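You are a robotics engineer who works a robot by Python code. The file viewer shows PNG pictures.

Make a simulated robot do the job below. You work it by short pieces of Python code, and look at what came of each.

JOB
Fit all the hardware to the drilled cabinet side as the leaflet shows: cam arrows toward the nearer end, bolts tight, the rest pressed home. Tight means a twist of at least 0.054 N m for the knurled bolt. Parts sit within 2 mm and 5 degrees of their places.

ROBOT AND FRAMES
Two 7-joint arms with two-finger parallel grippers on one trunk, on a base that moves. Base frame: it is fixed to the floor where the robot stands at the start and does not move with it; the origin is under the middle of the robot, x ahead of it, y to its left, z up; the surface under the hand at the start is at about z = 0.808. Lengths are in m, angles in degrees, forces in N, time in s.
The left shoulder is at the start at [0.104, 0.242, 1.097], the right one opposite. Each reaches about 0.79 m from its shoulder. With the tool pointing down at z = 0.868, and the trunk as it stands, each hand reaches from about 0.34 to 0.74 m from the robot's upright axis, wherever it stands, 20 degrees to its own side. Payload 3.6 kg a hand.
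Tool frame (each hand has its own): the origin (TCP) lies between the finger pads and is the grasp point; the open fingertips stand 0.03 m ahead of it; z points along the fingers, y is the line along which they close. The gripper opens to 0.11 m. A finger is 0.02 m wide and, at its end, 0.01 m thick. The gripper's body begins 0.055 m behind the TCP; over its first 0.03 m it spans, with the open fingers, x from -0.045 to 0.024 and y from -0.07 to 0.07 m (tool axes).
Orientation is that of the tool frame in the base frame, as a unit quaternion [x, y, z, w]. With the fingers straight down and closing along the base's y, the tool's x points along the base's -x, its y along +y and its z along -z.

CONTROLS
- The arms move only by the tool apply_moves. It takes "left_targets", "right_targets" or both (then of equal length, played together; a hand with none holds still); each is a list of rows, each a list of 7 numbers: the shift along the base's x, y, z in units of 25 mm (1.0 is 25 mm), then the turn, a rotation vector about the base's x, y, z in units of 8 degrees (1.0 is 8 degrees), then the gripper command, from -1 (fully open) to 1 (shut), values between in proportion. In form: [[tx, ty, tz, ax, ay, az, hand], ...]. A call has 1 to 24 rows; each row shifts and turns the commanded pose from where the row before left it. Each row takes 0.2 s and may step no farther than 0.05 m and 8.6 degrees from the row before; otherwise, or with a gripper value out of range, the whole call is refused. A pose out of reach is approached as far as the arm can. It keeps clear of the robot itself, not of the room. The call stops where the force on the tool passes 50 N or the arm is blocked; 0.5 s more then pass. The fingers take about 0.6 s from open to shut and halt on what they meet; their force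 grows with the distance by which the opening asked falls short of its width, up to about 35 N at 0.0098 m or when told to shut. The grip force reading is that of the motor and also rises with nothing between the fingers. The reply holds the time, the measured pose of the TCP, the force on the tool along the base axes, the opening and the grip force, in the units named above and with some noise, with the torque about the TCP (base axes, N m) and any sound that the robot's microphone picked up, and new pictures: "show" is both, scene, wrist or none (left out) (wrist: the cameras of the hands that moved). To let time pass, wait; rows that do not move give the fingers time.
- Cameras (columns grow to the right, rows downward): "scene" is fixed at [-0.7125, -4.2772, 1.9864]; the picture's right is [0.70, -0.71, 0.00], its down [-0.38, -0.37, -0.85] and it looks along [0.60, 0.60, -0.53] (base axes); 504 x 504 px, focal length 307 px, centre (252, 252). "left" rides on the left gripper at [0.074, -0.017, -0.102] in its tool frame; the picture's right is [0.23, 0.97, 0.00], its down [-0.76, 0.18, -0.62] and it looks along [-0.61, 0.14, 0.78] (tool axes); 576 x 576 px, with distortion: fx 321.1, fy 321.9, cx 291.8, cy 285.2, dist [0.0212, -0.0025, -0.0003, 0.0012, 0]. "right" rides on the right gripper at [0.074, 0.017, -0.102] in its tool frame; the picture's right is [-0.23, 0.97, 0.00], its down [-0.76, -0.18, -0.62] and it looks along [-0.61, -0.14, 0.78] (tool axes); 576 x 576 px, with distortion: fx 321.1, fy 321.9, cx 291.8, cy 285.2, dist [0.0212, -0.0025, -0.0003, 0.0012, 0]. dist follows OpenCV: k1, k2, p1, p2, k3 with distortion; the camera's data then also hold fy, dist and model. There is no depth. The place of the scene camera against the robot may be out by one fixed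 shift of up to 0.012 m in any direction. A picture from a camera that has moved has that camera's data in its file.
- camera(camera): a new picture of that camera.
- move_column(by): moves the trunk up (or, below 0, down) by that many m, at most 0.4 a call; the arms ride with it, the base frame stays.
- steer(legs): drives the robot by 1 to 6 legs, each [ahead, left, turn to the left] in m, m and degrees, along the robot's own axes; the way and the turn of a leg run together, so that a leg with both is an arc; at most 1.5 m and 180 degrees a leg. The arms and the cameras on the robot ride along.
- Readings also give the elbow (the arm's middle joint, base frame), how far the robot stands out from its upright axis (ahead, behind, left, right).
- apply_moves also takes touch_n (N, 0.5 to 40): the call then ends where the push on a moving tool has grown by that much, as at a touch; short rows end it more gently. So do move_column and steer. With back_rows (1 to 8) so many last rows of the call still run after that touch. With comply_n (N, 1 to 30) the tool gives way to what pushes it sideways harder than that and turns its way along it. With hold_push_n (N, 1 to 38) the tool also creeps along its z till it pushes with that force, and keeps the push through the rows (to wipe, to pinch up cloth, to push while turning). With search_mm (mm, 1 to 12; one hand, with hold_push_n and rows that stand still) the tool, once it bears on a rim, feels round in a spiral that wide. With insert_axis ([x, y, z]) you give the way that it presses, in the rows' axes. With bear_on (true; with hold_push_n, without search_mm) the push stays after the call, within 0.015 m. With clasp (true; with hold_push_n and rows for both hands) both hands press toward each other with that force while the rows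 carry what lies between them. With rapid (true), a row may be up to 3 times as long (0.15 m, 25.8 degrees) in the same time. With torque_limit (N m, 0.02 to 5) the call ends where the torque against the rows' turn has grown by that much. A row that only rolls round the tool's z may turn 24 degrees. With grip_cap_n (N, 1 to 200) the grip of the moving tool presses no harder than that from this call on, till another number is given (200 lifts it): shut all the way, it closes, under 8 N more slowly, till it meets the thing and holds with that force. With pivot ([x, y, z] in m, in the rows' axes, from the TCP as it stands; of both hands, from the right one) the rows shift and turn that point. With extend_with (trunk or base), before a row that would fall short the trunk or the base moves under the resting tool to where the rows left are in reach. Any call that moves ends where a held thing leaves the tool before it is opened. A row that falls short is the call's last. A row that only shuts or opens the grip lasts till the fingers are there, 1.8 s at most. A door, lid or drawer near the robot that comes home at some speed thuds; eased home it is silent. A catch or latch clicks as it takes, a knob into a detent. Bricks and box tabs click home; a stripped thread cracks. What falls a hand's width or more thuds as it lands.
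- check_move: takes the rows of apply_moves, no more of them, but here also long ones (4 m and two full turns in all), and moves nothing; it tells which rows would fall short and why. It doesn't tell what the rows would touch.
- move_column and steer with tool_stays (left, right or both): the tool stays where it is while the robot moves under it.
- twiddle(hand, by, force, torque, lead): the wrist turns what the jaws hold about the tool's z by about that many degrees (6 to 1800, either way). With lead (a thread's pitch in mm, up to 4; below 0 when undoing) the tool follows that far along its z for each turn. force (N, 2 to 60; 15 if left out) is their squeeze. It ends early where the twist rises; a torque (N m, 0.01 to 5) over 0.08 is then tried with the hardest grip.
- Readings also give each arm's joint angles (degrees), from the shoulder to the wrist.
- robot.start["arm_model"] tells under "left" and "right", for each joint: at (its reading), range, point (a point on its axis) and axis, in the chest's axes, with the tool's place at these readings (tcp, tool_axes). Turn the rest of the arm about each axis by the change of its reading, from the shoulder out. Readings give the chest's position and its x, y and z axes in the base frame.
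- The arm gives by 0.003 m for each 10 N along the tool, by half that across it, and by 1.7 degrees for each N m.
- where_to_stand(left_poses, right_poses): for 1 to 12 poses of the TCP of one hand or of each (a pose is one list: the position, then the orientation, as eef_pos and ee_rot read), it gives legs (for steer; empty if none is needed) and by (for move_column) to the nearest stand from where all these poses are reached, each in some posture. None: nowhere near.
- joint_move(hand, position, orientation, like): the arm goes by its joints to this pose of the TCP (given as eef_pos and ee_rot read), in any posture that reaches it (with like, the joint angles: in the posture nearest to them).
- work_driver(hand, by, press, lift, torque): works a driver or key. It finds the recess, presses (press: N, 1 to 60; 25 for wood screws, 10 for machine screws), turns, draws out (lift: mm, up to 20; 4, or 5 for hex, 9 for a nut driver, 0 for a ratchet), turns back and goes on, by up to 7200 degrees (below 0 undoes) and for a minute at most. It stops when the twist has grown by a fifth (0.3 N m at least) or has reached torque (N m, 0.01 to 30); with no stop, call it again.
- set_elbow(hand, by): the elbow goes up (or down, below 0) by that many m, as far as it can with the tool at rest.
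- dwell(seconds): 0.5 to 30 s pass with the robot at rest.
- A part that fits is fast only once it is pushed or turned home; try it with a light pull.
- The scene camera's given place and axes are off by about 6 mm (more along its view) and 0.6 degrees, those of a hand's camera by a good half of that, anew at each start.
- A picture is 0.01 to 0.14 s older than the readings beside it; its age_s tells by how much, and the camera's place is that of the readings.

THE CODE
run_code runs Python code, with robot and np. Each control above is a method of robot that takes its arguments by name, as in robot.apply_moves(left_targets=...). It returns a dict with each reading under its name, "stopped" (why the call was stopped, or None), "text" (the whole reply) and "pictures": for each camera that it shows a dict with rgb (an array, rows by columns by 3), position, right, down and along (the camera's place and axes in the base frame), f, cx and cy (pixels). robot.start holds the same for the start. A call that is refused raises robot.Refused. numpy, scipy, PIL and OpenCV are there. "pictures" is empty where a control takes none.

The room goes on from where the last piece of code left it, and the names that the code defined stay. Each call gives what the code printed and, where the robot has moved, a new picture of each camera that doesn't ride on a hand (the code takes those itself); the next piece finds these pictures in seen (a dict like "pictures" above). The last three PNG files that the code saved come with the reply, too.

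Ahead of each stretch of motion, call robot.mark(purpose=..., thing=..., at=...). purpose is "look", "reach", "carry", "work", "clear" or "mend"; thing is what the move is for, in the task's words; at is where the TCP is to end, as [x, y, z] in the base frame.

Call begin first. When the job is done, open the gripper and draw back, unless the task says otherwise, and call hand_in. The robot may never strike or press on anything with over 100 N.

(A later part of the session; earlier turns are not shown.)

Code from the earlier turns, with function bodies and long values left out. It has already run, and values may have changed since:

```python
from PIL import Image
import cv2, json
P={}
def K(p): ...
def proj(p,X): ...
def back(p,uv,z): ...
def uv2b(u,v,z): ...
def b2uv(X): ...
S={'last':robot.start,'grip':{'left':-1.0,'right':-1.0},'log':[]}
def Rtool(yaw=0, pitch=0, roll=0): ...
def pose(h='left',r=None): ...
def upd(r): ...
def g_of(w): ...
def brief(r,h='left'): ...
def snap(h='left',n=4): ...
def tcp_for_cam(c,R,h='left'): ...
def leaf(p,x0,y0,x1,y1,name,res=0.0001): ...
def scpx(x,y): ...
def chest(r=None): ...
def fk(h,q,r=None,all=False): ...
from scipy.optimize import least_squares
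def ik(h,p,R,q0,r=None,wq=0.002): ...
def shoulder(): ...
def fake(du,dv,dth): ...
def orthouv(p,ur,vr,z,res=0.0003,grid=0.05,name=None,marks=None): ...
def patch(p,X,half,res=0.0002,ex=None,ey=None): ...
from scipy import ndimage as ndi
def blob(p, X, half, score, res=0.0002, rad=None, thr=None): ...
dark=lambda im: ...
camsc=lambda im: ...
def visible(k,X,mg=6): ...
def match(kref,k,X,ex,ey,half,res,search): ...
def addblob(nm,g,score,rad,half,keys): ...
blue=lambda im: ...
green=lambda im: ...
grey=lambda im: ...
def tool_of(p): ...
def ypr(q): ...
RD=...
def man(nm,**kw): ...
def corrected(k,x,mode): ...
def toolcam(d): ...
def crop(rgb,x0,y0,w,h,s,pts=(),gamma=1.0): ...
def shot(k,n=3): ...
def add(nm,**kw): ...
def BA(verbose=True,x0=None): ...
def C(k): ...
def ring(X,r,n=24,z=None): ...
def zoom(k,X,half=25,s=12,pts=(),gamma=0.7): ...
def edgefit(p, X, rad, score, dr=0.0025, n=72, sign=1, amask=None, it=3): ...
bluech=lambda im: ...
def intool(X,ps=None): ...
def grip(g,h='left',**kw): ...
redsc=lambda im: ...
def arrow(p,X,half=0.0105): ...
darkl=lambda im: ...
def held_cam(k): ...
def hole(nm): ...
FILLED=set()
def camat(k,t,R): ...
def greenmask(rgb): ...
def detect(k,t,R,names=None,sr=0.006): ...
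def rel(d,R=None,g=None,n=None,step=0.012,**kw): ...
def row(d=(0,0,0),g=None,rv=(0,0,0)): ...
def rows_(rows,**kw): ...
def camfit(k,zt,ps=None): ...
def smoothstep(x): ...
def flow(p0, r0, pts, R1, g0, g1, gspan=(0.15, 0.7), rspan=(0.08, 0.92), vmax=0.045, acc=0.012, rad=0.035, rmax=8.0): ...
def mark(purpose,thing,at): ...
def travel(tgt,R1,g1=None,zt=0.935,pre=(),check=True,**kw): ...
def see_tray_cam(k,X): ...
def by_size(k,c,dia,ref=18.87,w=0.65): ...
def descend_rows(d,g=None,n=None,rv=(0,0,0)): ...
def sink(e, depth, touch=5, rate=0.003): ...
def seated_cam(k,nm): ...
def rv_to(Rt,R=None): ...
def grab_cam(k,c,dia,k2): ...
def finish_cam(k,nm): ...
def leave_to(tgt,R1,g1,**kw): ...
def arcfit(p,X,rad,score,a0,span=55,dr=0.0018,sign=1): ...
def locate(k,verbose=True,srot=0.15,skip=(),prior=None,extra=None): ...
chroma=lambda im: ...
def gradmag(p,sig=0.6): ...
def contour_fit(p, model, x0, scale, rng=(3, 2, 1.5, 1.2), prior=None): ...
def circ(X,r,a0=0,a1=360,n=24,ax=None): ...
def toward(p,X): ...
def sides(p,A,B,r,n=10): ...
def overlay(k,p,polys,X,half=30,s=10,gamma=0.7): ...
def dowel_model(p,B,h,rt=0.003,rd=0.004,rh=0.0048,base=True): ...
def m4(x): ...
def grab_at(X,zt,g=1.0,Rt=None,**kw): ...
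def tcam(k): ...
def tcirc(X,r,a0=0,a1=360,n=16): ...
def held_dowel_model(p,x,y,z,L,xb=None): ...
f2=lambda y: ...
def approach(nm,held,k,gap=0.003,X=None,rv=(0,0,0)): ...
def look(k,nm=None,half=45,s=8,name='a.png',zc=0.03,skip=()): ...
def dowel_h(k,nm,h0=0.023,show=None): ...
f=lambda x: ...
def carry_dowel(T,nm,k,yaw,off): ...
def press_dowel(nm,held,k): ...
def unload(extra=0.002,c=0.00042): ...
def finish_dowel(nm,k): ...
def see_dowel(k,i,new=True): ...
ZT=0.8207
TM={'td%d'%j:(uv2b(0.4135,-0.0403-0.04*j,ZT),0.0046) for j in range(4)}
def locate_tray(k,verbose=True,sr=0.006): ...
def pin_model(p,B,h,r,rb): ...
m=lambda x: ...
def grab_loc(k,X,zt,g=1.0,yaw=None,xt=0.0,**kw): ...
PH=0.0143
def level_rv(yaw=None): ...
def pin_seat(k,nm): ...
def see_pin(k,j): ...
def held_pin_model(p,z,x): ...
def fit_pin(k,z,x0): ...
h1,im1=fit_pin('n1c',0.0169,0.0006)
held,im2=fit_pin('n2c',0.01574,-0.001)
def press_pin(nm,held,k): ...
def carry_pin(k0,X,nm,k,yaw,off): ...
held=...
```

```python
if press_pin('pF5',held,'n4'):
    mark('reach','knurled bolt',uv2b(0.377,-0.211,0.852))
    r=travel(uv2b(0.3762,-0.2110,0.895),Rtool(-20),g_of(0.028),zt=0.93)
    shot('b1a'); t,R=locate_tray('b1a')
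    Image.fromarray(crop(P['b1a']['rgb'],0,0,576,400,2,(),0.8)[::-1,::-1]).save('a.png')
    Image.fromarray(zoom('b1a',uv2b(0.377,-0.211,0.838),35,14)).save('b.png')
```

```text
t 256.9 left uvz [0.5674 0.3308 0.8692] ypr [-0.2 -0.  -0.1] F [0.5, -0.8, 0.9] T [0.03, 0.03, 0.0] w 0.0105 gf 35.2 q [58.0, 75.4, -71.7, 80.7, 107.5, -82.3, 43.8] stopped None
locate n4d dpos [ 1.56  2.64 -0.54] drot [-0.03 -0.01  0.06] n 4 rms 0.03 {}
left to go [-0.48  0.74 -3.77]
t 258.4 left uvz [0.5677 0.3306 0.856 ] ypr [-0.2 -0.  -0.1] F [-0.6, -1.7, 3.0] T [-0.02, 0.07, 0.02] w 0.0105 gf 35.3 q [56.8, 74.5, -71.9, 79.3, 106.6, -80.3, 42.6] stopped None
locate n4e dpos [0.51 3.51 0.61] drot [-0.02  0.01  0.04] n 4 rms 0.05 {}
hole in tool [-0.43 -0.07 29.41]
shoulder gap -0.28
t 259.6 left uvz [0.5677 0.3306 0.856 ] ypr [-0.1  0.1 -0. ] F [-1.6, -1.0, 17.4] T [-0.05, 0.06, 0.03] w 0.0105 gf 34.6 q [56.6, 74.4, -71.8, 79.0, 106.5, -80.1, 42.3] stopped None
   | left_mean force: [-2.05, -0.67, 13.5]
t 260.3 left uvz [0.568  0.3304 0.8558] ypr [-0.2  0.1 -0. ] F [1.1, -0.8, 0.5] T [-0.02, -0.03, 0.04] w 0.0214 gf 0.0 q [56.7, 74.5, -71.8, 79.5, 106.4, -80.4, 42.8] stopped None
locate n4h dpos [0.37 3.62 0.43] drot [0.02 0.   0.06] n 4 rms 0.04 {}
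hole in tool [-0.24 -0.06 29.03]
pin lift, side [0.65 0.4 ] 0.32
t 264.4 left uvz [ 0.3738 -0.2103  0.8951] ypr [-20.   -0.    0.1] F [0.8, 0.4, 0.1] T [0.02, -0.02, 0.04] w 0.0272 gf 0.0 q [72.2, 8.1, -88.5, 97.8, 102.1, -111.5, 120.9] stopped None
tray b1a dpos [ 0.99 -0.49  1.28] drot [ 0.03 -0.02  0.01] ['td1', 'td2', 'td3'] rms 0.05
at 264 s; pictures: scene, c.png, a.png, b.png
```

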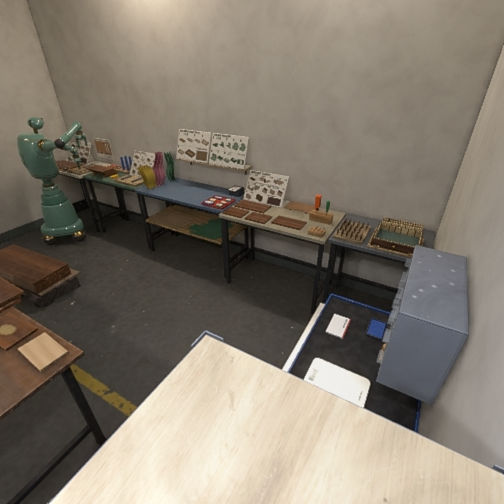

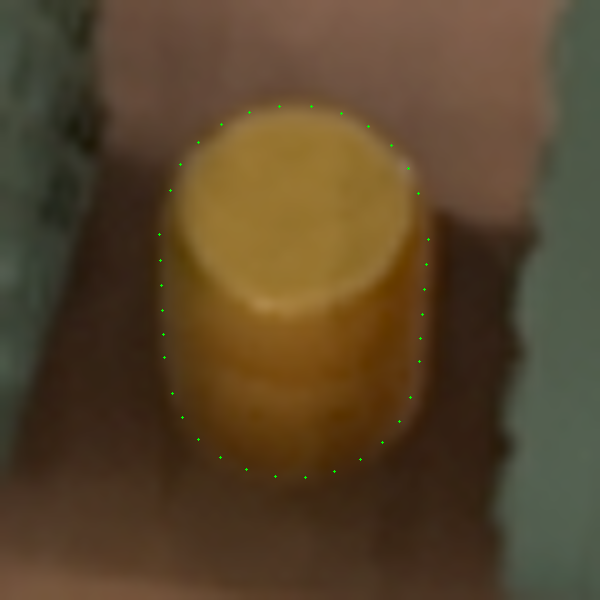

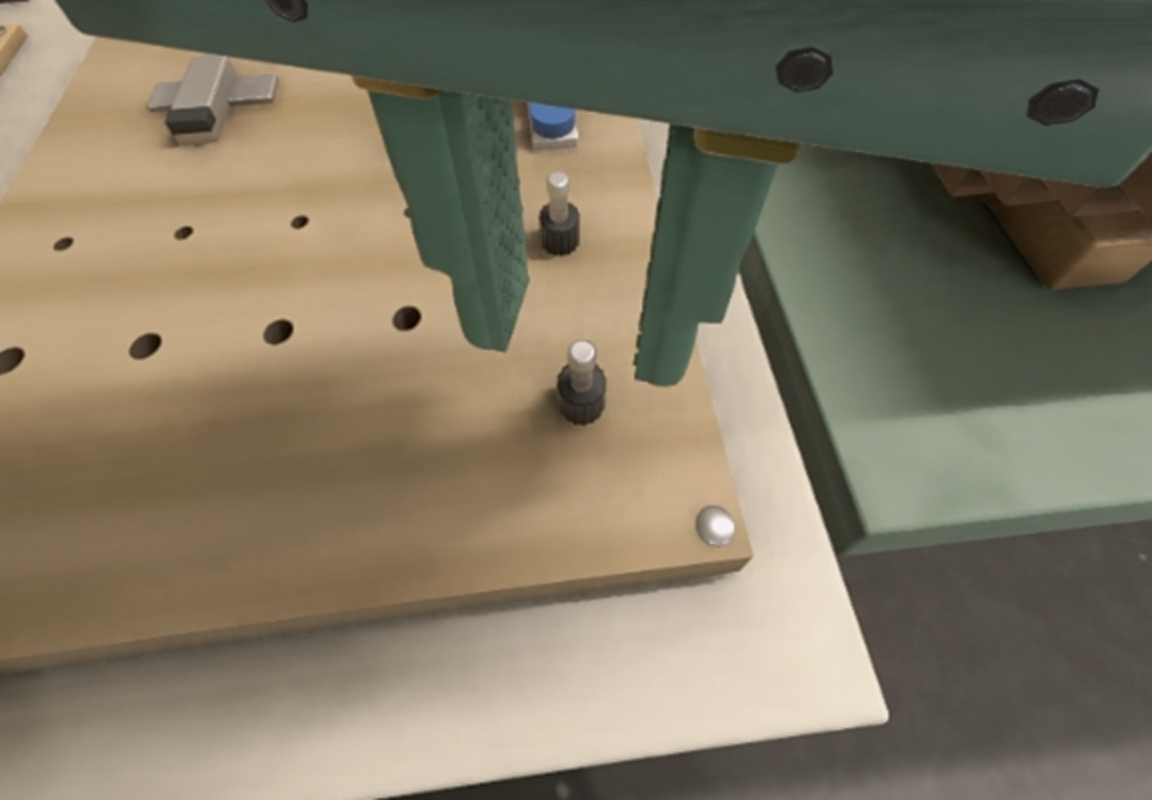

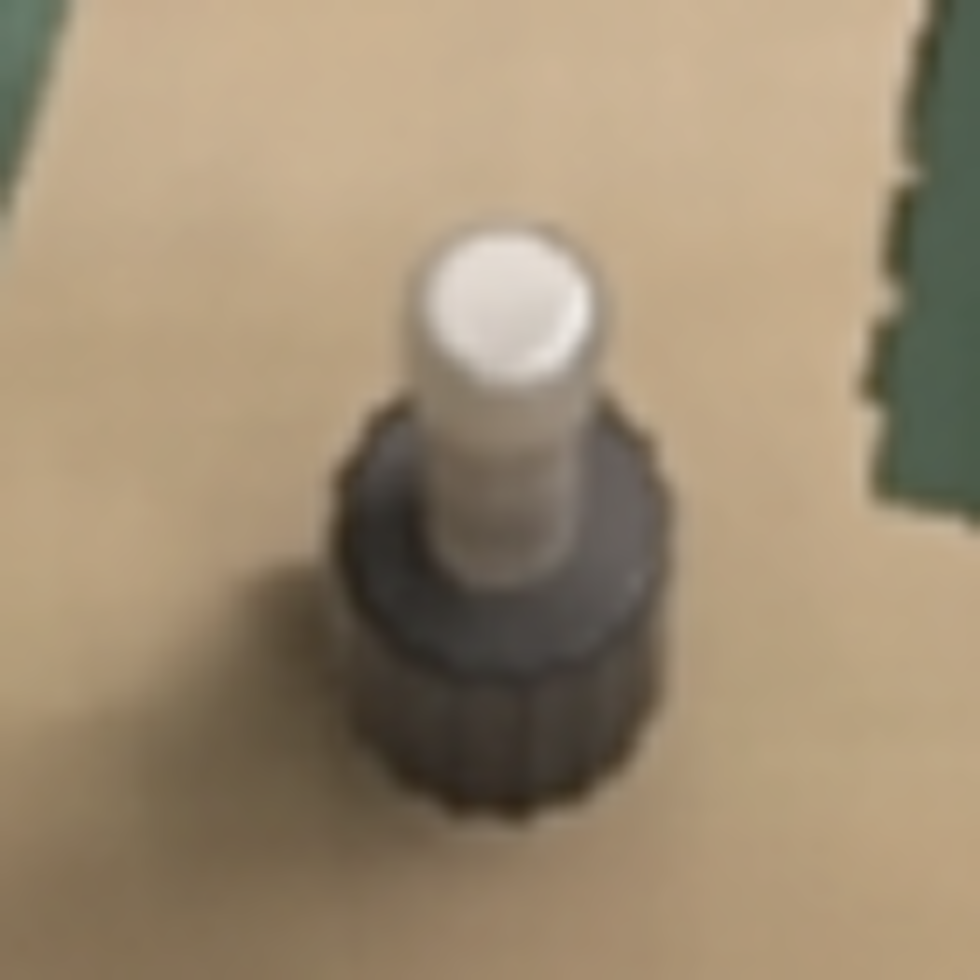

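```python
p=camat('b1a',t,R)
for j in range(3):
    H=uv2b(0.4583,-0.0402-0.04*j,ZT); c0,rb,*_=blob(p,H,0.008,dark,rad=0.003); c,rr_,e=edgefit(p,c0,rb,darkl,dr=0.0012); print(np.round(b2uv(c)*1000,2),round(rr_*2000,2),e)
TM.update({'tp%d'%j:(uv2b(0.4585,-0.0403-0.04*j,ZT),0.0029) for j in range(4)})
t,R=locate_tray('b1a'); p=camat('b1a',t,R)
def bolt_model(p,B,hk,ht,r,rt=0.0028):
    a=toward(p,B)
    return [circ(B+[0,0,ht],rt,n=14),circ(B+[0,0,hk],r,a+50,a+135,10),circ(B+[0,0,hk],r,a-135,a-50,10),circ(B,r,a-75,a+75,16)]+sides(p,B+[0,0,0.002],B+[0,0,hk-0.002],r,5)
m=lambda x:bolt_model(p,uv2b(x[0],x[1],ZT),x[2],x[3],x[4],x[5])
x,e=contour_fit(p,m,[0.376,-0.2115,0.014,0.034,0.0068,0.0028],np.array([1e-3]*6),rng=(4,3,2,1.5,1.2)); print(np.round(x*1000,2),e); xb=x
m2=lambda y:bolt_model(p,uv2b(y[0],y[1],ZT),*xb[2:])
y,e=contour_fit(p,m2,[0.435,-0.2115],np.array([1e-3]*2),rng=(4,3,2,1.5,1.2)); print(np.round(y*1000,2),e); xb2=y
Image.fromarray(np.hstack([overlay('b1a',p,m(x),uv2b(x[0],x[1],ZT+0.016),30,10),overlay('b1a',p,m2(y),uv2b(y[0],y[1],ZT+0.016),30,10)])).save('a.png')
```

```text
[458.81 -40.37 820.7 ] 5.8 0.08955580468948088
[458.85 -80.36 820.7 ] 5.79 0.08286047350776002
[ 458.81 -120.26  820.7 ] 5.61 0.10623364171542957
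tray b1a dpos [ 1.52 -0.65  0.91] drot [0.14 0.09 0.18] ['td1', 'td2', 'td3', 'tp0', 'tp1', 'tp2'] rms 0.08
[ 378.77 -212.52   12.64   30.48    6.81    2.93] 0.0993193822106242
[ 434.96 -212.07] 0.25110727322846227
at 264 s; pictures: a.png
```

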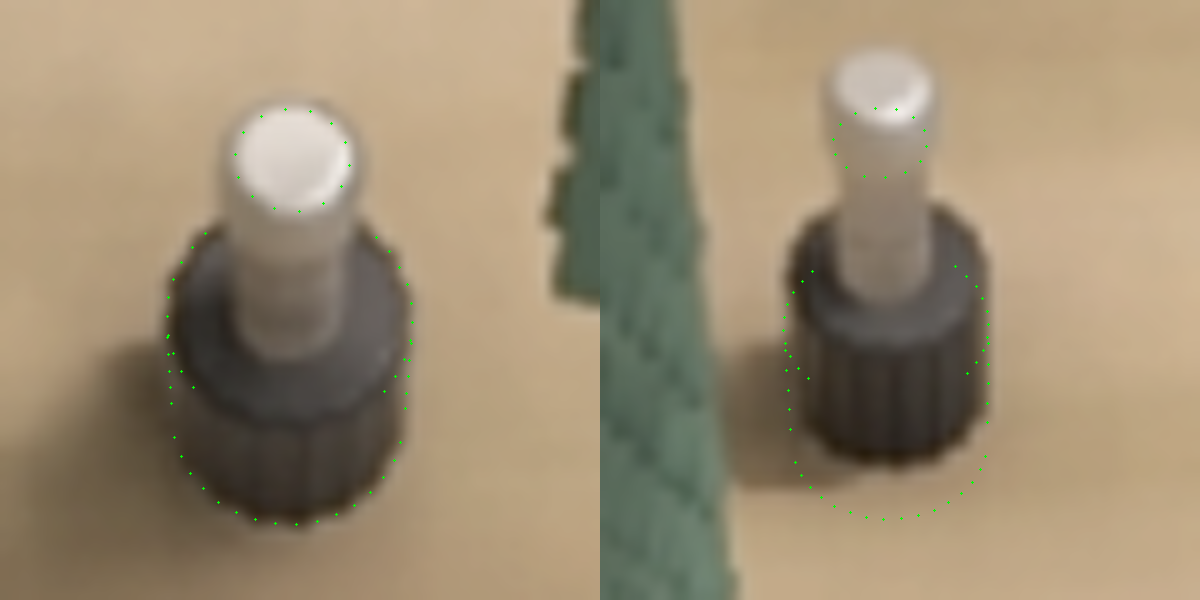

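```python
def multi_fit(ps,model,x0,scale,rng=(4,3,2,1.5,1.2)):
    Fs=[gradmag(p) for p in ps]; x=np.array(x0,float)
    for sr in rng:
        data=[]
        for p,F in zip(ps,Fs):
            uvs=[proj(p,q) for q in model(p,x)]; N=[]
            for uv in uvs:
                tg=np.gradient(uv,axis=0); tg/=np.linalg.norm(tg,axis=1,keepdims=True)+1e-9; N.append(np.c_[tg[:,1],-tg[:,0]])
            uv=np.vstack(uvs); N=np.vstack(N); s=np.arange(-sr-0.6,sr+0.61,0.1); pts=(uv[:,None,:]+N[:,None,:]*s[None,:,None]).astype(np.float32)
            pr=cv2.remap(F,pts[...,0],pts[...,1],cv2.INTER_CUBIC); g=np.linalg.norm(ndi.gaussian_filter1d(pr,3,axis=1,order=1),axis=2)[:,6:-6]; ss=s[6:-6]
            j=(g*np.exp(-0.5*(ss/(sr*1.2))**2)).argmax(1); w=g[np.arange(len(j)),j]; w=np.clip(w/(np.percentile(w,50)+1e-9),0,1)*((j>0)&(j<len(ss)-1))
            gm=greenmask(p['rgb']); ui=np.clip(uv.astype(int),0,575); w=w*(uv.min(1)>3)*(uv.max(1)<572)*~cv2.dilate(cv2.morphologyEx(gm.astype(np.uint8),cv2.MORPH_OPEN,np.ones((7,7))),np.ones((5,5))).astype(bool)[ui[:,1],ui[:,0]]
            data.append((uv+N*ss[j][:,None],N,w))
        f=lambda y:np.concatenate([((np.vstack([proj(p,q) for q in model(p,y*scale)])-E)*N).sum(1)*w for p,(E,N,w) in zip(ps,data)])
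        so=least_squares(f,x/scale,loss='cauchy',f_scale=0.35); x=so.x*scale
    return x,float(np.median(np.abs(so.fun[so.fun!=0])))
TMs=dict(TM)
ks=['b1a']
for k,nd,npn in [('d4a',3,0),('n3a',4,2),('n4a',4,3)]:
    TM={n:v for n,v in TMs.items() if (n[1]=='d' and int(n[2])<nd) or (n[1]=='p' and int(n[2])<npn)}; locate_tray(k); ks.append(k)
TM=TMs
ps=[camat(k,*P[k]['loc']) for k in ks]
res=[]
for g in [(0.377,-0.212),(0.438,-0.212)]:
    best=None
    for z0 in (0,0.002,0.004):
        B0=back(ps[0],proj(ps[0],uv2b(0.3788 if g[0]<0.4 else 0.4405,-0.2124,ZT))[0],ZT+z0)[0]
        m=lambda p,x:bolt_model(p,uv2b(x[0],x[1],x[2]),x[3],x[4],0.0068,0.0029)
        x,e=multi_fit(ps,m,[*b2uv(B0),0.0125,0.030],np.array([1e-3]*5))
        if best is None or e<best[1]: best=(x,e)
    print(np.round(best[0]*1000,2),best[1]); res.append(best[0])
Image.fromarray(np.vstack([np.hstack([overlay('',p,m(p,x),uv2b(x[0],x[1],x[2]+0.015),28,6) for p in ps]) for x in res])).save('a.png')
```

```text
tray d4a dpos [ 0.25 -0.25  0.63] drot [ 0.01 -0.    0.07] ['td0', 'td1', 'td2'] rms 0.01
tray n3a dpos [ 0.81  0.77 -0.21] drot [ 0.07 -0.01  0.16] ['td0', 'td1', 'td2', 'td3', 'tp0', 'tp1'] rms 0.05
tray n4a dpos [1.48 0.34 0.83] drot [ 0.06 -0.02  0.18] ['td1', 'td2', 'td3', 'tp0', 'tp1', 'tp2'] rms 0.05
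[ 378.4  -212.59  820.95   13.21   31.1 ] 0.2036209519773849
[ 438.54 -212.58  821.45   12.97   30.84] 0.11577886717035511
at 264 s; pictures: a.png
```

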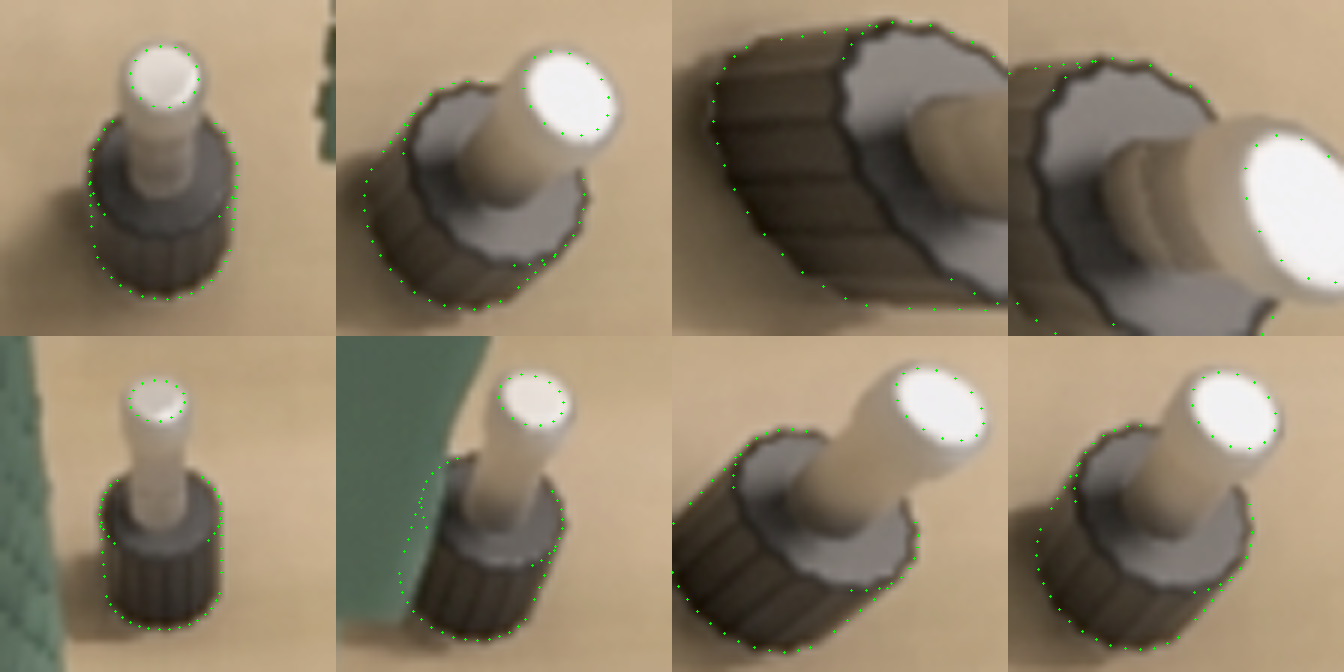

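```python
KH,BH=0.013,0.031
def held_bolt_model(p,zb,x):
    # x: head x,y ; knurl bottom x,y
    T=np.array([x[0],x[1],zb-BH]); B=np.array([x[2],x[3],zb]); M=B+(T-B)*KH/BH
    return [tcirc(T,0.0029,n=14),tcirc(B,0.0068,-45,80,16),tcirc(M,0.0068,-40,70,10)]
def fit_bolt(k,zb,x0):
    p=tcam(k); f=lambda x:held_bolt_model(p,zb,x)
    x,e=contour_fit(p,f,[x0,-0.00015,x0,-0.00015],np.array([1e-3]*4),rng=(3,2,1.5),prior=(np.array([x0,-0.00015,x0,-0.00015]),np.array([0.003,0.001,0.003,0.001])))
    tip=x[2:]+(x[2:]-x[:2])*0.008/BH; print(k,'head xy, knurl xy',np.round(x*1000,2),round(e,2),'tip',np.round(tip*1000,2))
    return np.array([tip[0],tip[1],zb+0.008]),overlay(k,p,f(x),[0,0,0.018],42,10)
def carry_bolt(k0,B,nm,k,yaw,off):
    r=grab_loc(k0,B,0.0302); assert 0.011<r['left_width']<0.015 and r['left_finger_force']>25
    shot(k+'g'); tg,Rg=locate_tray(k+'g'); bt=intool(B,(tg,Rg)); print('knurl bottom in tool, by tray',np.round(bt*1000,2))
    mark('carry','knurled bolt',hole(nm)+[0,0,0.038])
    r=travel(hole(nm)+[0,0,0.064]-off,Rtool(yaw),zt=0.94)
    shot(k); S['k']=k; t,R=locate(k); print('hole in tool',np.round(intool(hole(nm),(t,R))*1000,2),list(P[k]['det']))
    held,im=fit_bolt(k,bt[2],bt[0]); h0,im0=fit_bolt(k+'g',bt[2],bt[0]); Image.fromarray(np.hstack([im,im0])).save('a.png'); print([l for l in r['text'].split('\n') if 'allow' in l]); return held
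held=carry_bolt('b1a',uv2b(0.3785,-0.2126,ZT),'bN','b1c',30,uv2b(0.002,0.002,0))
Image.fromarray(zoom('b1c',RD['b1c'][0]+RD['b1c'][1].apply([0,0,0.045]),35,12)).save('b.png')
```

```text
t 266.4 left uvz [ 0.3775 -0.2104  0.8498] ypr [-20.1   0.2  -0.2] F [-0.2, 0.0, 1.4] T [0.02, -0.03, 0.04] w 0.0122 gf 34.9 q [66.6, 7.8, -89.3, 92.7, 93.7, -106.6, 114.6] stopped None
   | left_mean force: [-0.03, 0.1, -0.1]
tray b1cg dpos [ 2.71 -1.33  0.09] drot [0.22 0.18 0.21] ['td1', 'td2', 'td3', 'tp1', 'tp2', 'tp3'] rms 0.07
knurl bottom in tool, by tray [ 1.31 -1.33 29.19]
t 270.1 left uvz [0.3758 0.2504 0.8915] ypr [30.3 -0.1  0. ] F [0.6, 0.2, 0.3] T [-0.02, -0.01, -0.01] w 0.0122 gf 34.6 q [58.7, 97.8, -87.9, 132.3, 87.9, -71.7, 106.0] stopped None
locate b1c dpos [ 2.52  2.64 -0.03] drot [-0.24  0.13 -0.01] n 8 rms 0.06 {}
hole in tool [-1.17  0.75 64.26] ['bN', 'r1N', 'r1F', 'r2N', 'h1b', 'h2a', 'ka', 'kb']
b1c head xy, knurl xy [ 1.29  0.1   0.92 -0.06] 0.17 tip [ 0.82 -0.1 ]
b1cg head xy, knurl xy [ 0.47  0.09  0.9  -0.02] 0.13 tip [ 1.01 -0.05]
["left joints allow a turn about the tool's z of: [270.0, -60.0]"]
at 270 s; pictures: scene, a.png, b.png
```

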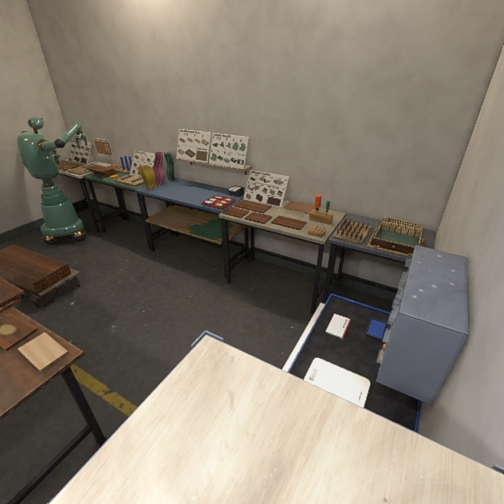

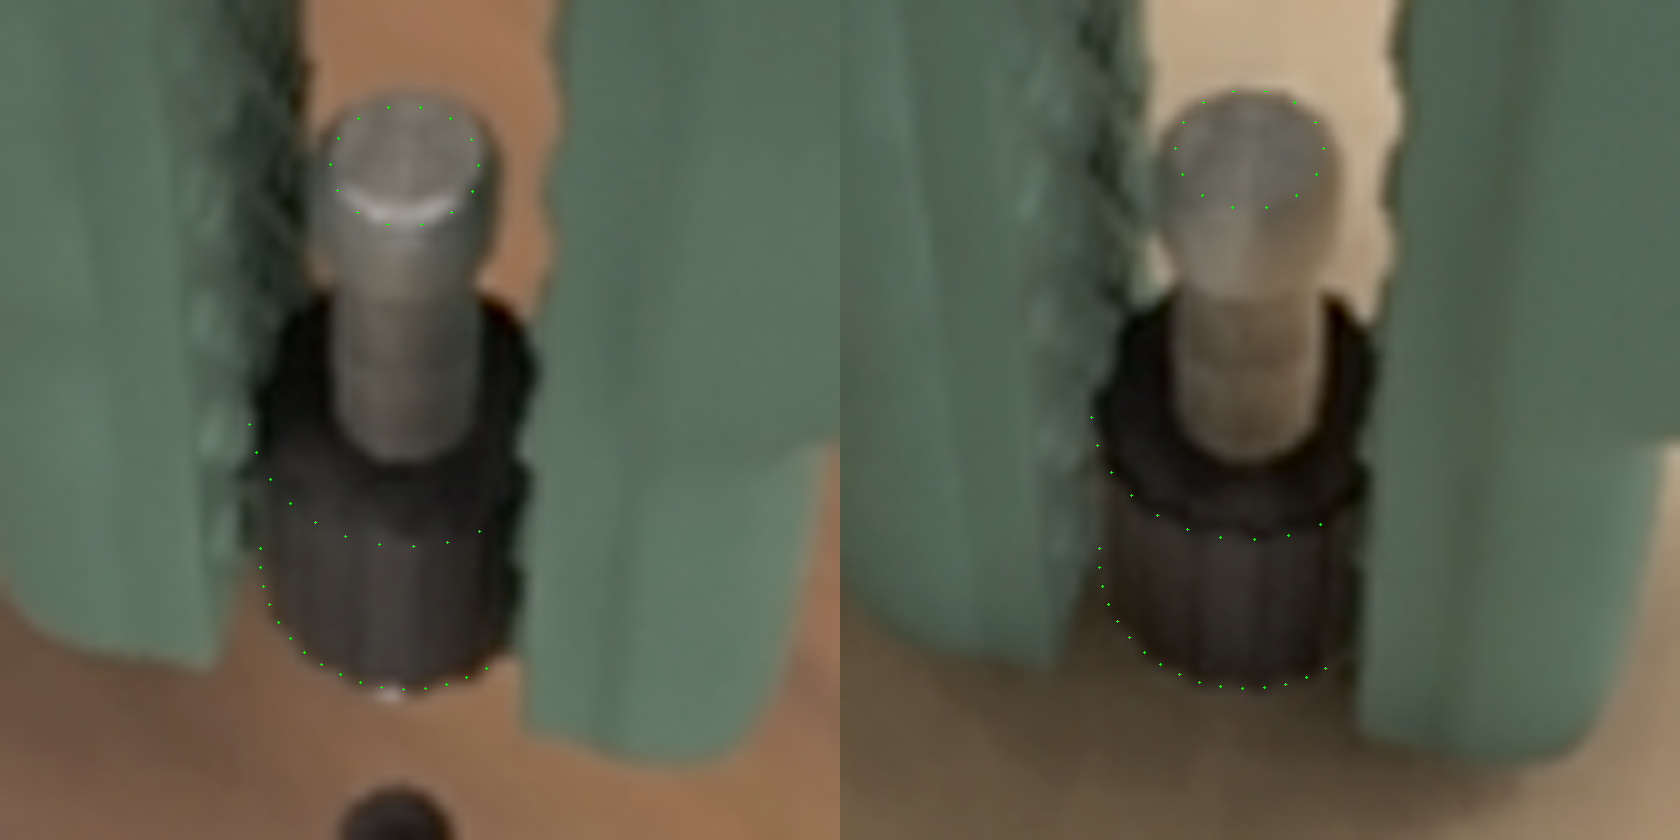

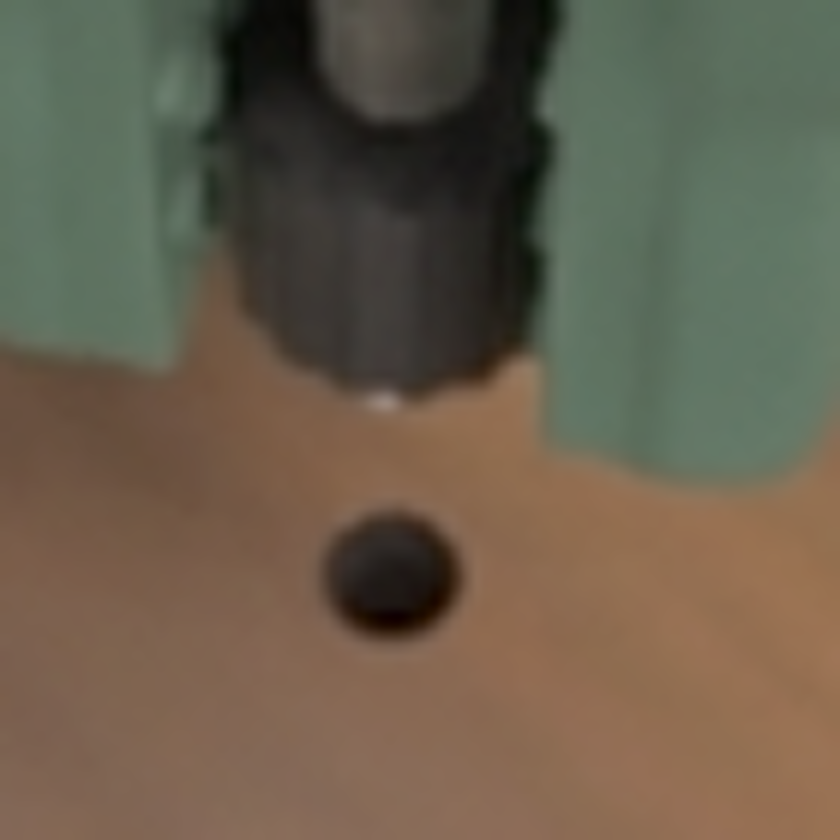

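```python
held=np.array([0.0009,-0.0001,0.0397])
e=approach('bN',held,'b1d',gap=0.0035,rv=level_rv())
mark('work','knurled bolt',hole('bN')+[0,0,0.030])
r=sink(e,-e[2]+0.011,touch=4,rate=0.002)
t,R=look('b1e','bN',42,10,zc=0.022,name='b.png')
```

```text
t 271.2 left uvz [0.3785 0.253  0.8699] ypr [30.3  0.4 -0. ] F [-0.7, 0.4, 0.6] T [-0.02, -0.01, 0.0] w 0.0122 gf 34.9 q [56.8, 95.5, -89.7, 129.9, 83.3, -68.3, 106.3] stopped None
locate b1d dpos [1.07 2.32 1.01] drot [-0.04 -0.01 -0.05] n 4 rms 0.05 {}
left to go [-0.41 -0.84 -4.01]
t 272.7 left uvz [0.3779 0.2507 0.8653] ypr [30.3  0.4 -0. ] F [-0.8, 0.0, 1.5] T [0.0, 0.02, -0.02] w 0.0122 gf 35.2 q [56.3, 94.6, -90.1, 129.4, 82.2, -67.8, 107.0] stopped stopped in row 5 (left hand): the force on the tool changed by as much as was asked; the commanded pose now lies on the row's line, as far along as the tool got
   | stopped in row 5 (left hand): the force on the tool changed by as much as was asked; the commanded pose now lies on the row's line, as far along as the tool got
locate b1e dpos [ 1.49  2.43 -0.34] drot [-0.13 -0.02 -0.1 ] n 4 rms 0.04 {}
hole in tool [ 0.41  1.17 37.76]
at 273 s; pictures: scene, b.png
```

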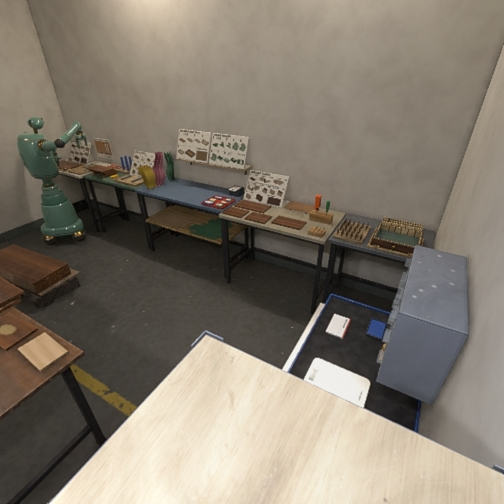

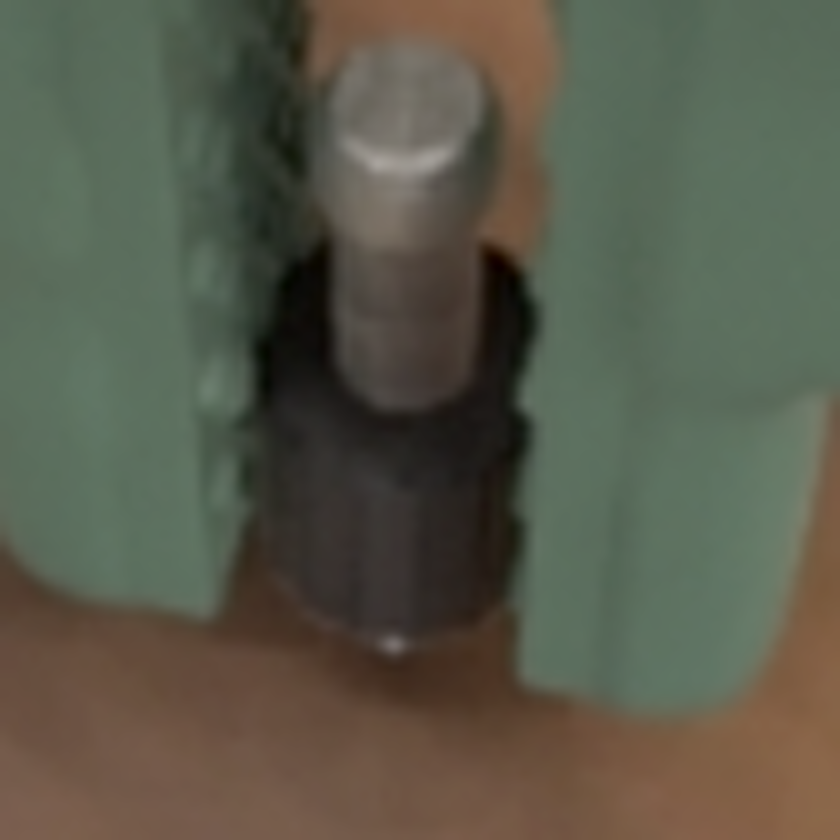

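```python
held=np.array([0.0009,-0.0001,0.038]); e=hole('bN')-(t+R.apply(held)); print(b2uv(e)*1000)
r=rows_([row([e[0],e[1],0.0006]),row()]+[row([0,0,-0.002])]*5,touch_n=4)
t,R=look('b1f','bN',42,10,zc=0.022,name='b.png')
```

```text
[-0.21622916  1.34257452  0.24289166]
t 274.5 left uvz [0.377  0.2534 0.8608] ypr [30.3  0.4 -0. ] F [0.5, -0.7, -1.6] T [0.0, 0.03, -0.04] w 0.0122 gf 35.2 q [55.8, 94.4, -90.4, 128.7, 81.3, -66.8, 106.5] stopped stopped in row 6 (left hand): the force on the tool changed by as much as was asked; the commanded pose now lies on the row's line, as far along as the tool got
   | stopped in row 6 (left hand): the force on the tool changed by as much as was asked; the commanded pose now lies on the row's line, as far along as the tool got
locate b1f dpos [ 2.63  1.45 -0.83] drot [-0.06 -0.01  0.05] n 4 rms 0.02 {}
hole in tool [ 1.49 -0.14 32.76]
at 274 s; pictures: scene, b.png
```

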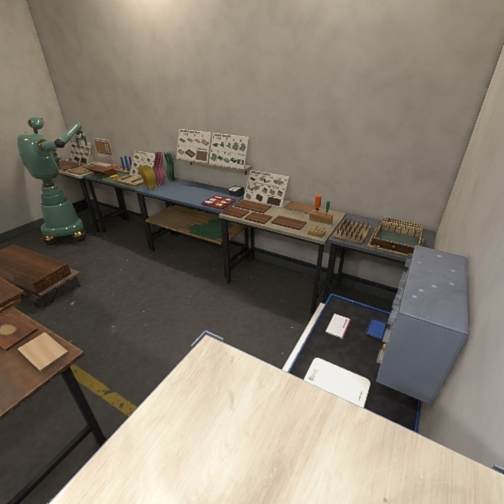

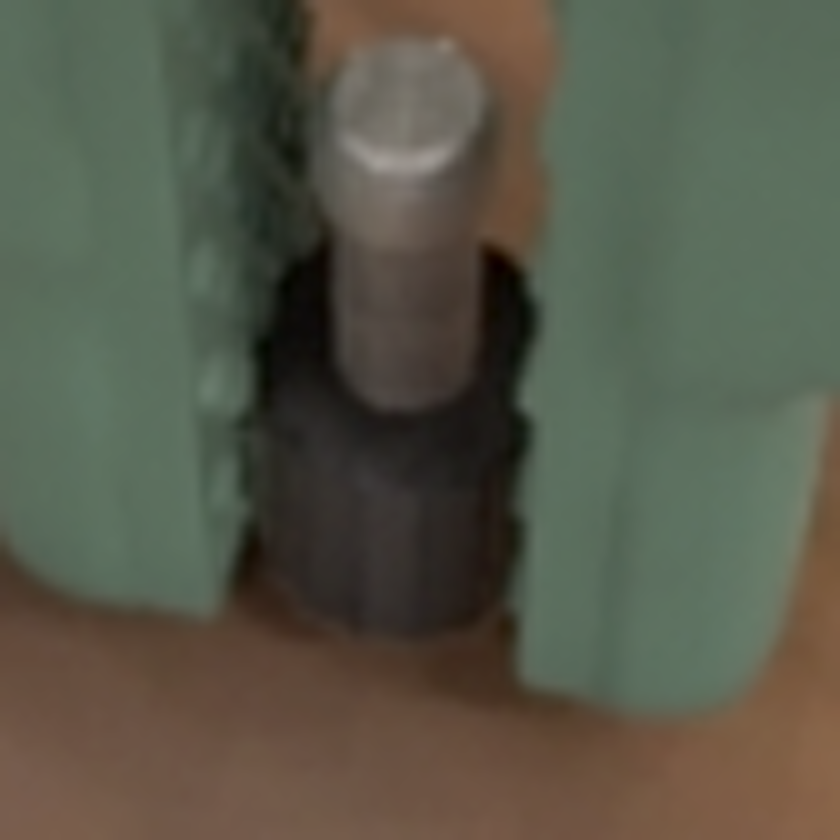

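```python
piv=[float(v) for v in R.apply([0.0013,-0.0001,0])]
rws=[row(rv=(0,0,-8))]+[row(rv=(0,0,-16))]*10+[row(rv=(0,0,-12))]
try:
    r=rows_(rws,hold_push_n=4,pivot=piv,torque_limit=0.1)
except robot.Refused as ex:
    print('refused',ex)
    r=rows_([row(rv=(0,0,-8.2))]*22,hold_push_n=4,pivot=piv,torque_limit=0.1)
t,R=look('b1g','bN',42,10,zc=0.022,name='b.png'); print(list(P['b1g']['det']))
```

```text
t 277.3 left uvz [0.3756 0.2519 0.8592] ypr [-1.497e+02  4.000e-01  1.000e-01] F [0.4, -0.1, 3.7] T [0.04, 0.01, -0.01] w 0.0122 gf 34.9 q [46.6, 94.3, -81.8, 128.6, 82.1, -65.9, -73.8] stopped None
locate b1g dpos [1.96 1.32 0.48] drot [0.09 0.01 0.87] n 4 rms 0.04 {}
hole in tool [ 1.55 -0.1  32.47]
['r1N', 'r2N', 'h2a', 'h2b']
at 277 s; pictures: scene, b.png
```

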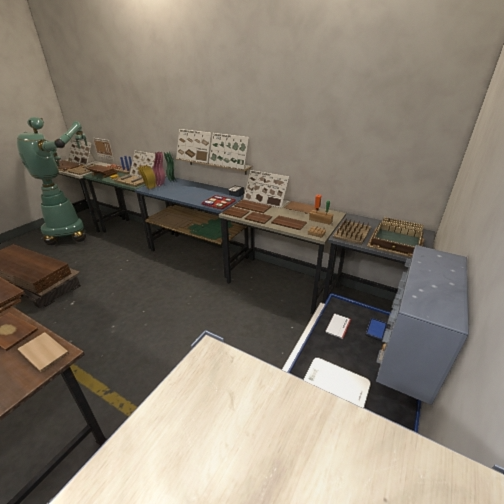

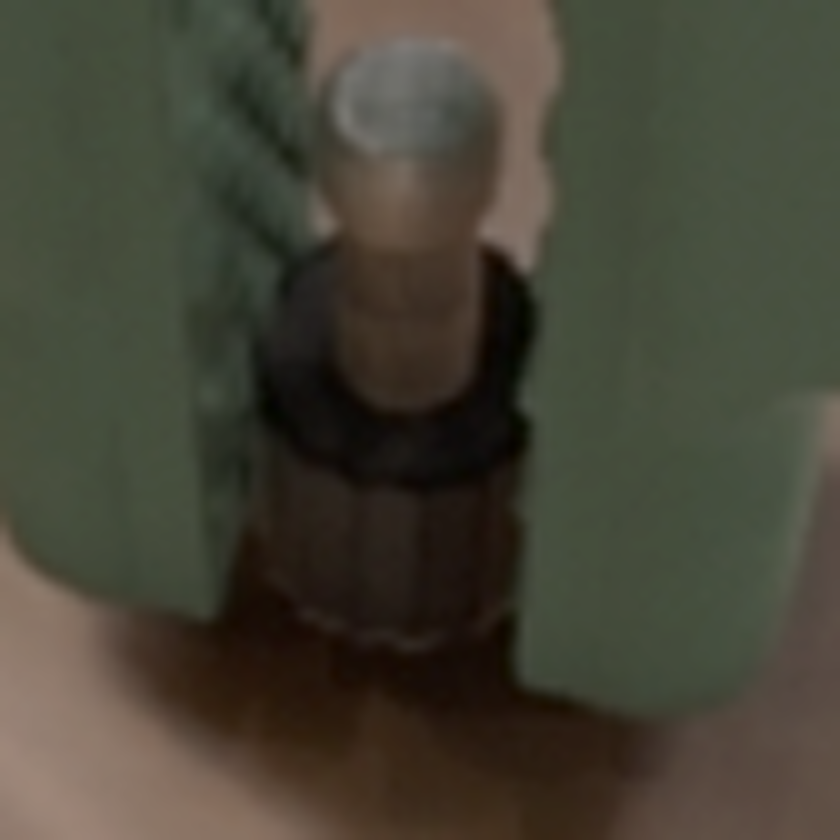

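```python
r=rows_([row((0,0,0.0013)),row((0,0,0.0008)),row((0,0,0.0008))]+[row()]*3)
t,R=look('b1h','bN',42,10,zc=0.022,name='b.png')
```

```text
t 278.5 left uvz [0.3756 0.2519 0.8592] ypr [-149.7    0.5    0. ] F [-1.9, -1.5, -5.3] T [0.04, 0.0, -0.02] w 0.0122 gf 35.1 q [46.6, 94.3, -81.7, 128.7, 82.1, -66.1, -73.6] stopped None
   | left_mean force: [-1.11, -0.64, -5.17]
code23:12: RuntimeWarning: divide by zero encountered in divide
  j=g.argmax(1); w=g.max(1); w=np.clip(w/np.percentile(w,60),0.05,1); E=(X+D*rs[j][:,None])[:,:2]
code23:12: RuntimeWarning: invalid value encountered in divide
  j=g.argmax(1); w=g.max(1); w=np.clip(w/np.percentile(w,60),0.05,1); E=(X+D*rs[j][:,None])[:,:2]
locate b1h dpos [2.   1.3  0.49] drot [ 0.16 -0.02  0.1 ] n 4 rms 0.06 {}
hole in tool [ 1.55 -0.1  32.48]
at 279 s; pictures: scene, b.png
```

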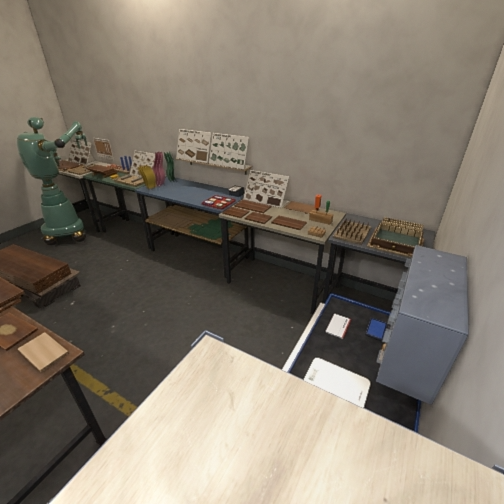

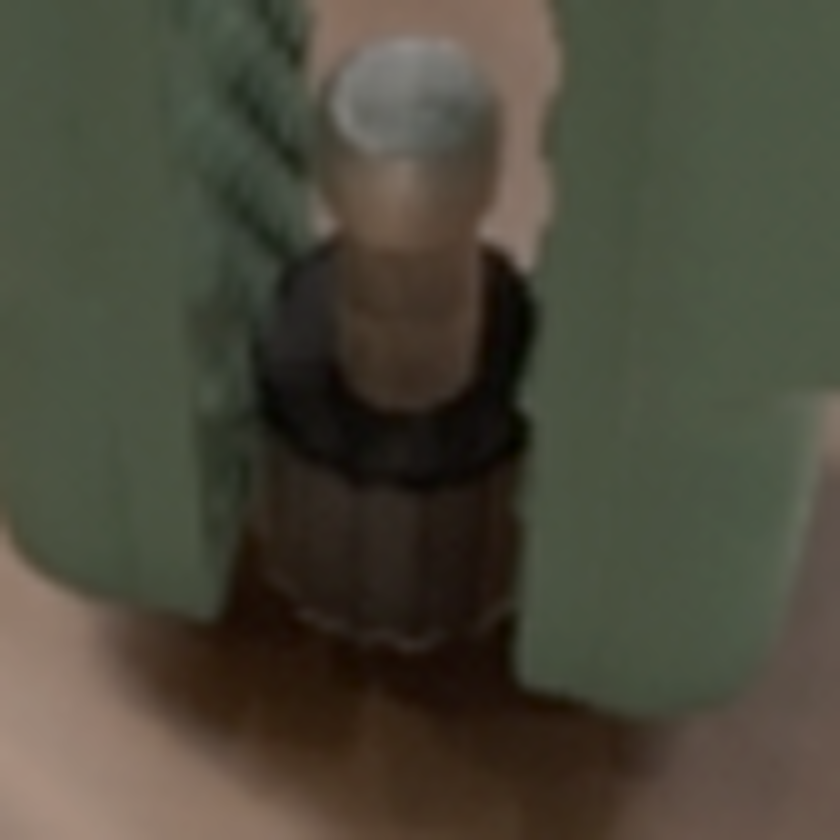

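```python
gob=g_of(0.0215)
d=hole('bN')-(t+R.apply([0,-0.0001,0])); d[2]=0
Fm=np.array(r['left_mean force']); d+=Fm*np.array([0.00015,0.00015,0])
rws=[row(g=gob),row(d,gob,rv=(0,0,8))]+[row(g=gob,rv=(0,0,21.5))]*8
r=rows_(rws)
t,R=look('b1i','bN',42,10,zc=0.022,name='b.png')
def bolt_gap(k,nm,g0=0.003):
    t,R=P[k]['loc']; p=camat(k,t,R); m=lambda x:bolt_model(p,hole(nm)+[0,0,x[0]],KH,BH,0.0068,0.0029)[:4]
    best=min([contour_fit(p,m,[g],np.array([1e-3]),rng=(3,2,1.5)) for g in (g0-0.0015,g0,g0+0.0015)],key=lambda a:a[1]); x,e=best
    print('knurl gap',round(x[0]*1000,2),round(e,2)); Image.fromarray(overlay(k,p,m(x),hole(nm)+[0,0,0.018],42,10)).save('a.png'); return x[0]
g=bolt_gap('b1i','bN')
```

```text
t 282.0 left uvz [0.3759 0.2516 0.8598] ypr [30.3  0.3  0.1] F [0.5, -0.2, -0.9] T [-0.02, 0.0, -0.01] w 0.0213 gf 0.0 q [41.3, 94.6, -76.8, 129.0, 81.0, -65.6, 107.1] stopped None
locate b1i dpos [2.41 2.72 0.28] drot [ 0.06  0.01 -0.47] n 3 rms 0.08 {}
hole in tool [ 0.08 -0.54 32.88]
knurl gap 4.05 0.19
at 282 s; pictures: scene, b.png, a.png
```

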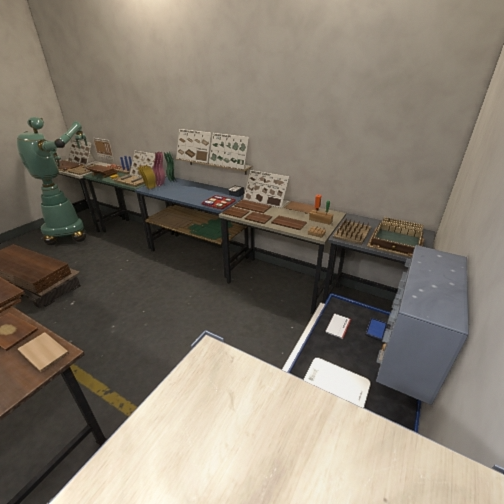

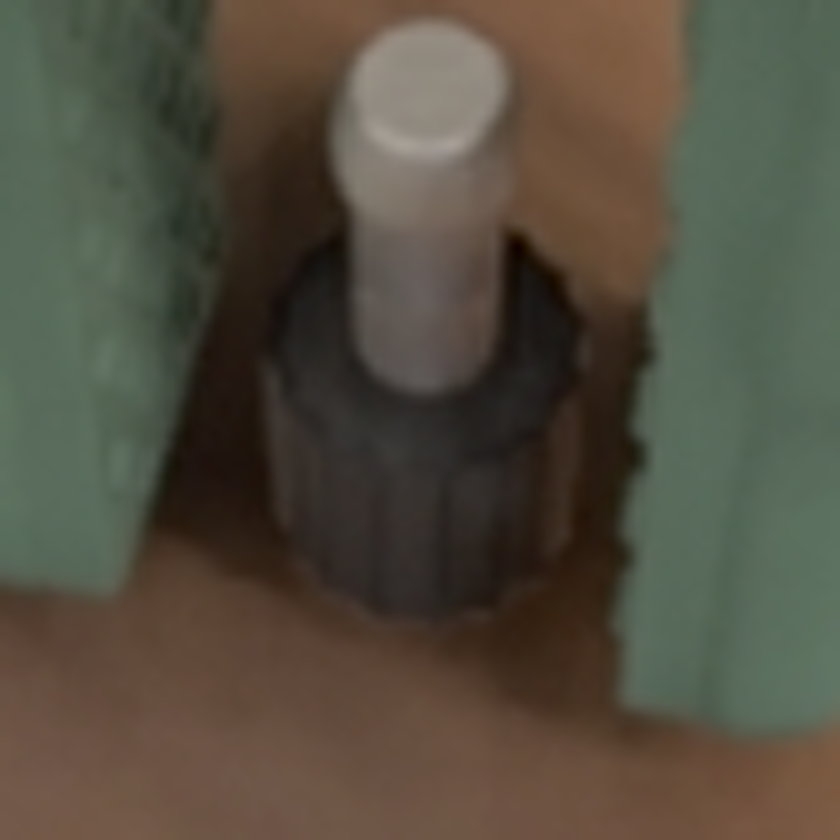

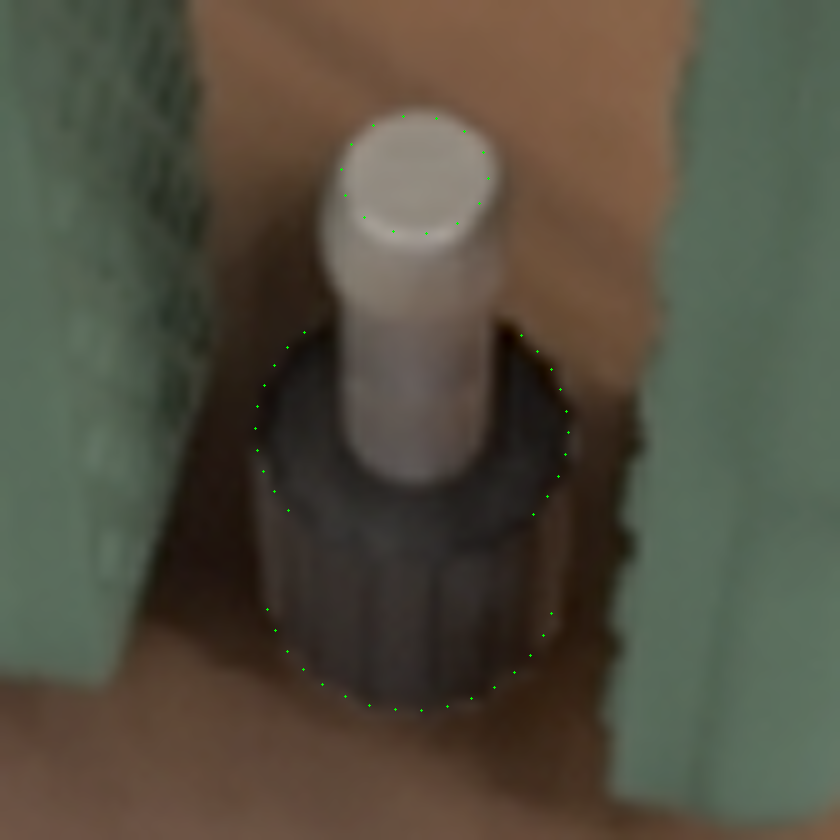

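```python
r=upd(robot.twiddle(hand='left',by=1800,force=18,torque=0.07,lead=0.8)); brief(r); print([l for l in r['text'].split('\n') if not l.startswith(('left_','right','trunk','robot x','stands','chest'))])
S['grip']['left']=g_of(r['left_width'])
t,R=look('b1j','bN',42,10,zc=0.022,name='b.png'); g=bolt_gap('b1j','bN',0.001)
```

```text
t 352.3 left uvz [0.3749 0.2526 0.8566] ypr [-84.5   0.3   0.5] F [-1.3, 0.3, 0.6] T [-0.02, 0.01, -0.02] w 0.0219 gf 0.0 q [0.7, 97.0, -39.8, 128.5, 78.5, -58.7, -6.8] stopped the twist at the wrist rose to the torque asked for
['t: 352.3', 'fingers rolled: 1230.0', 'strokes: 9', 'stopped: the twist at the wrist rose to the torque asked for']
locate b1j dpos [3.78 1.8  0.4 ] drot [-0.03 -0.04  0.2 ] n 3 rms 0.02 {}
hole in tool [-0.19 -0.42 29.8 ]
knurl gap 0.91 0.16
at 352 s; pictures: scene, b.png, a.png
```

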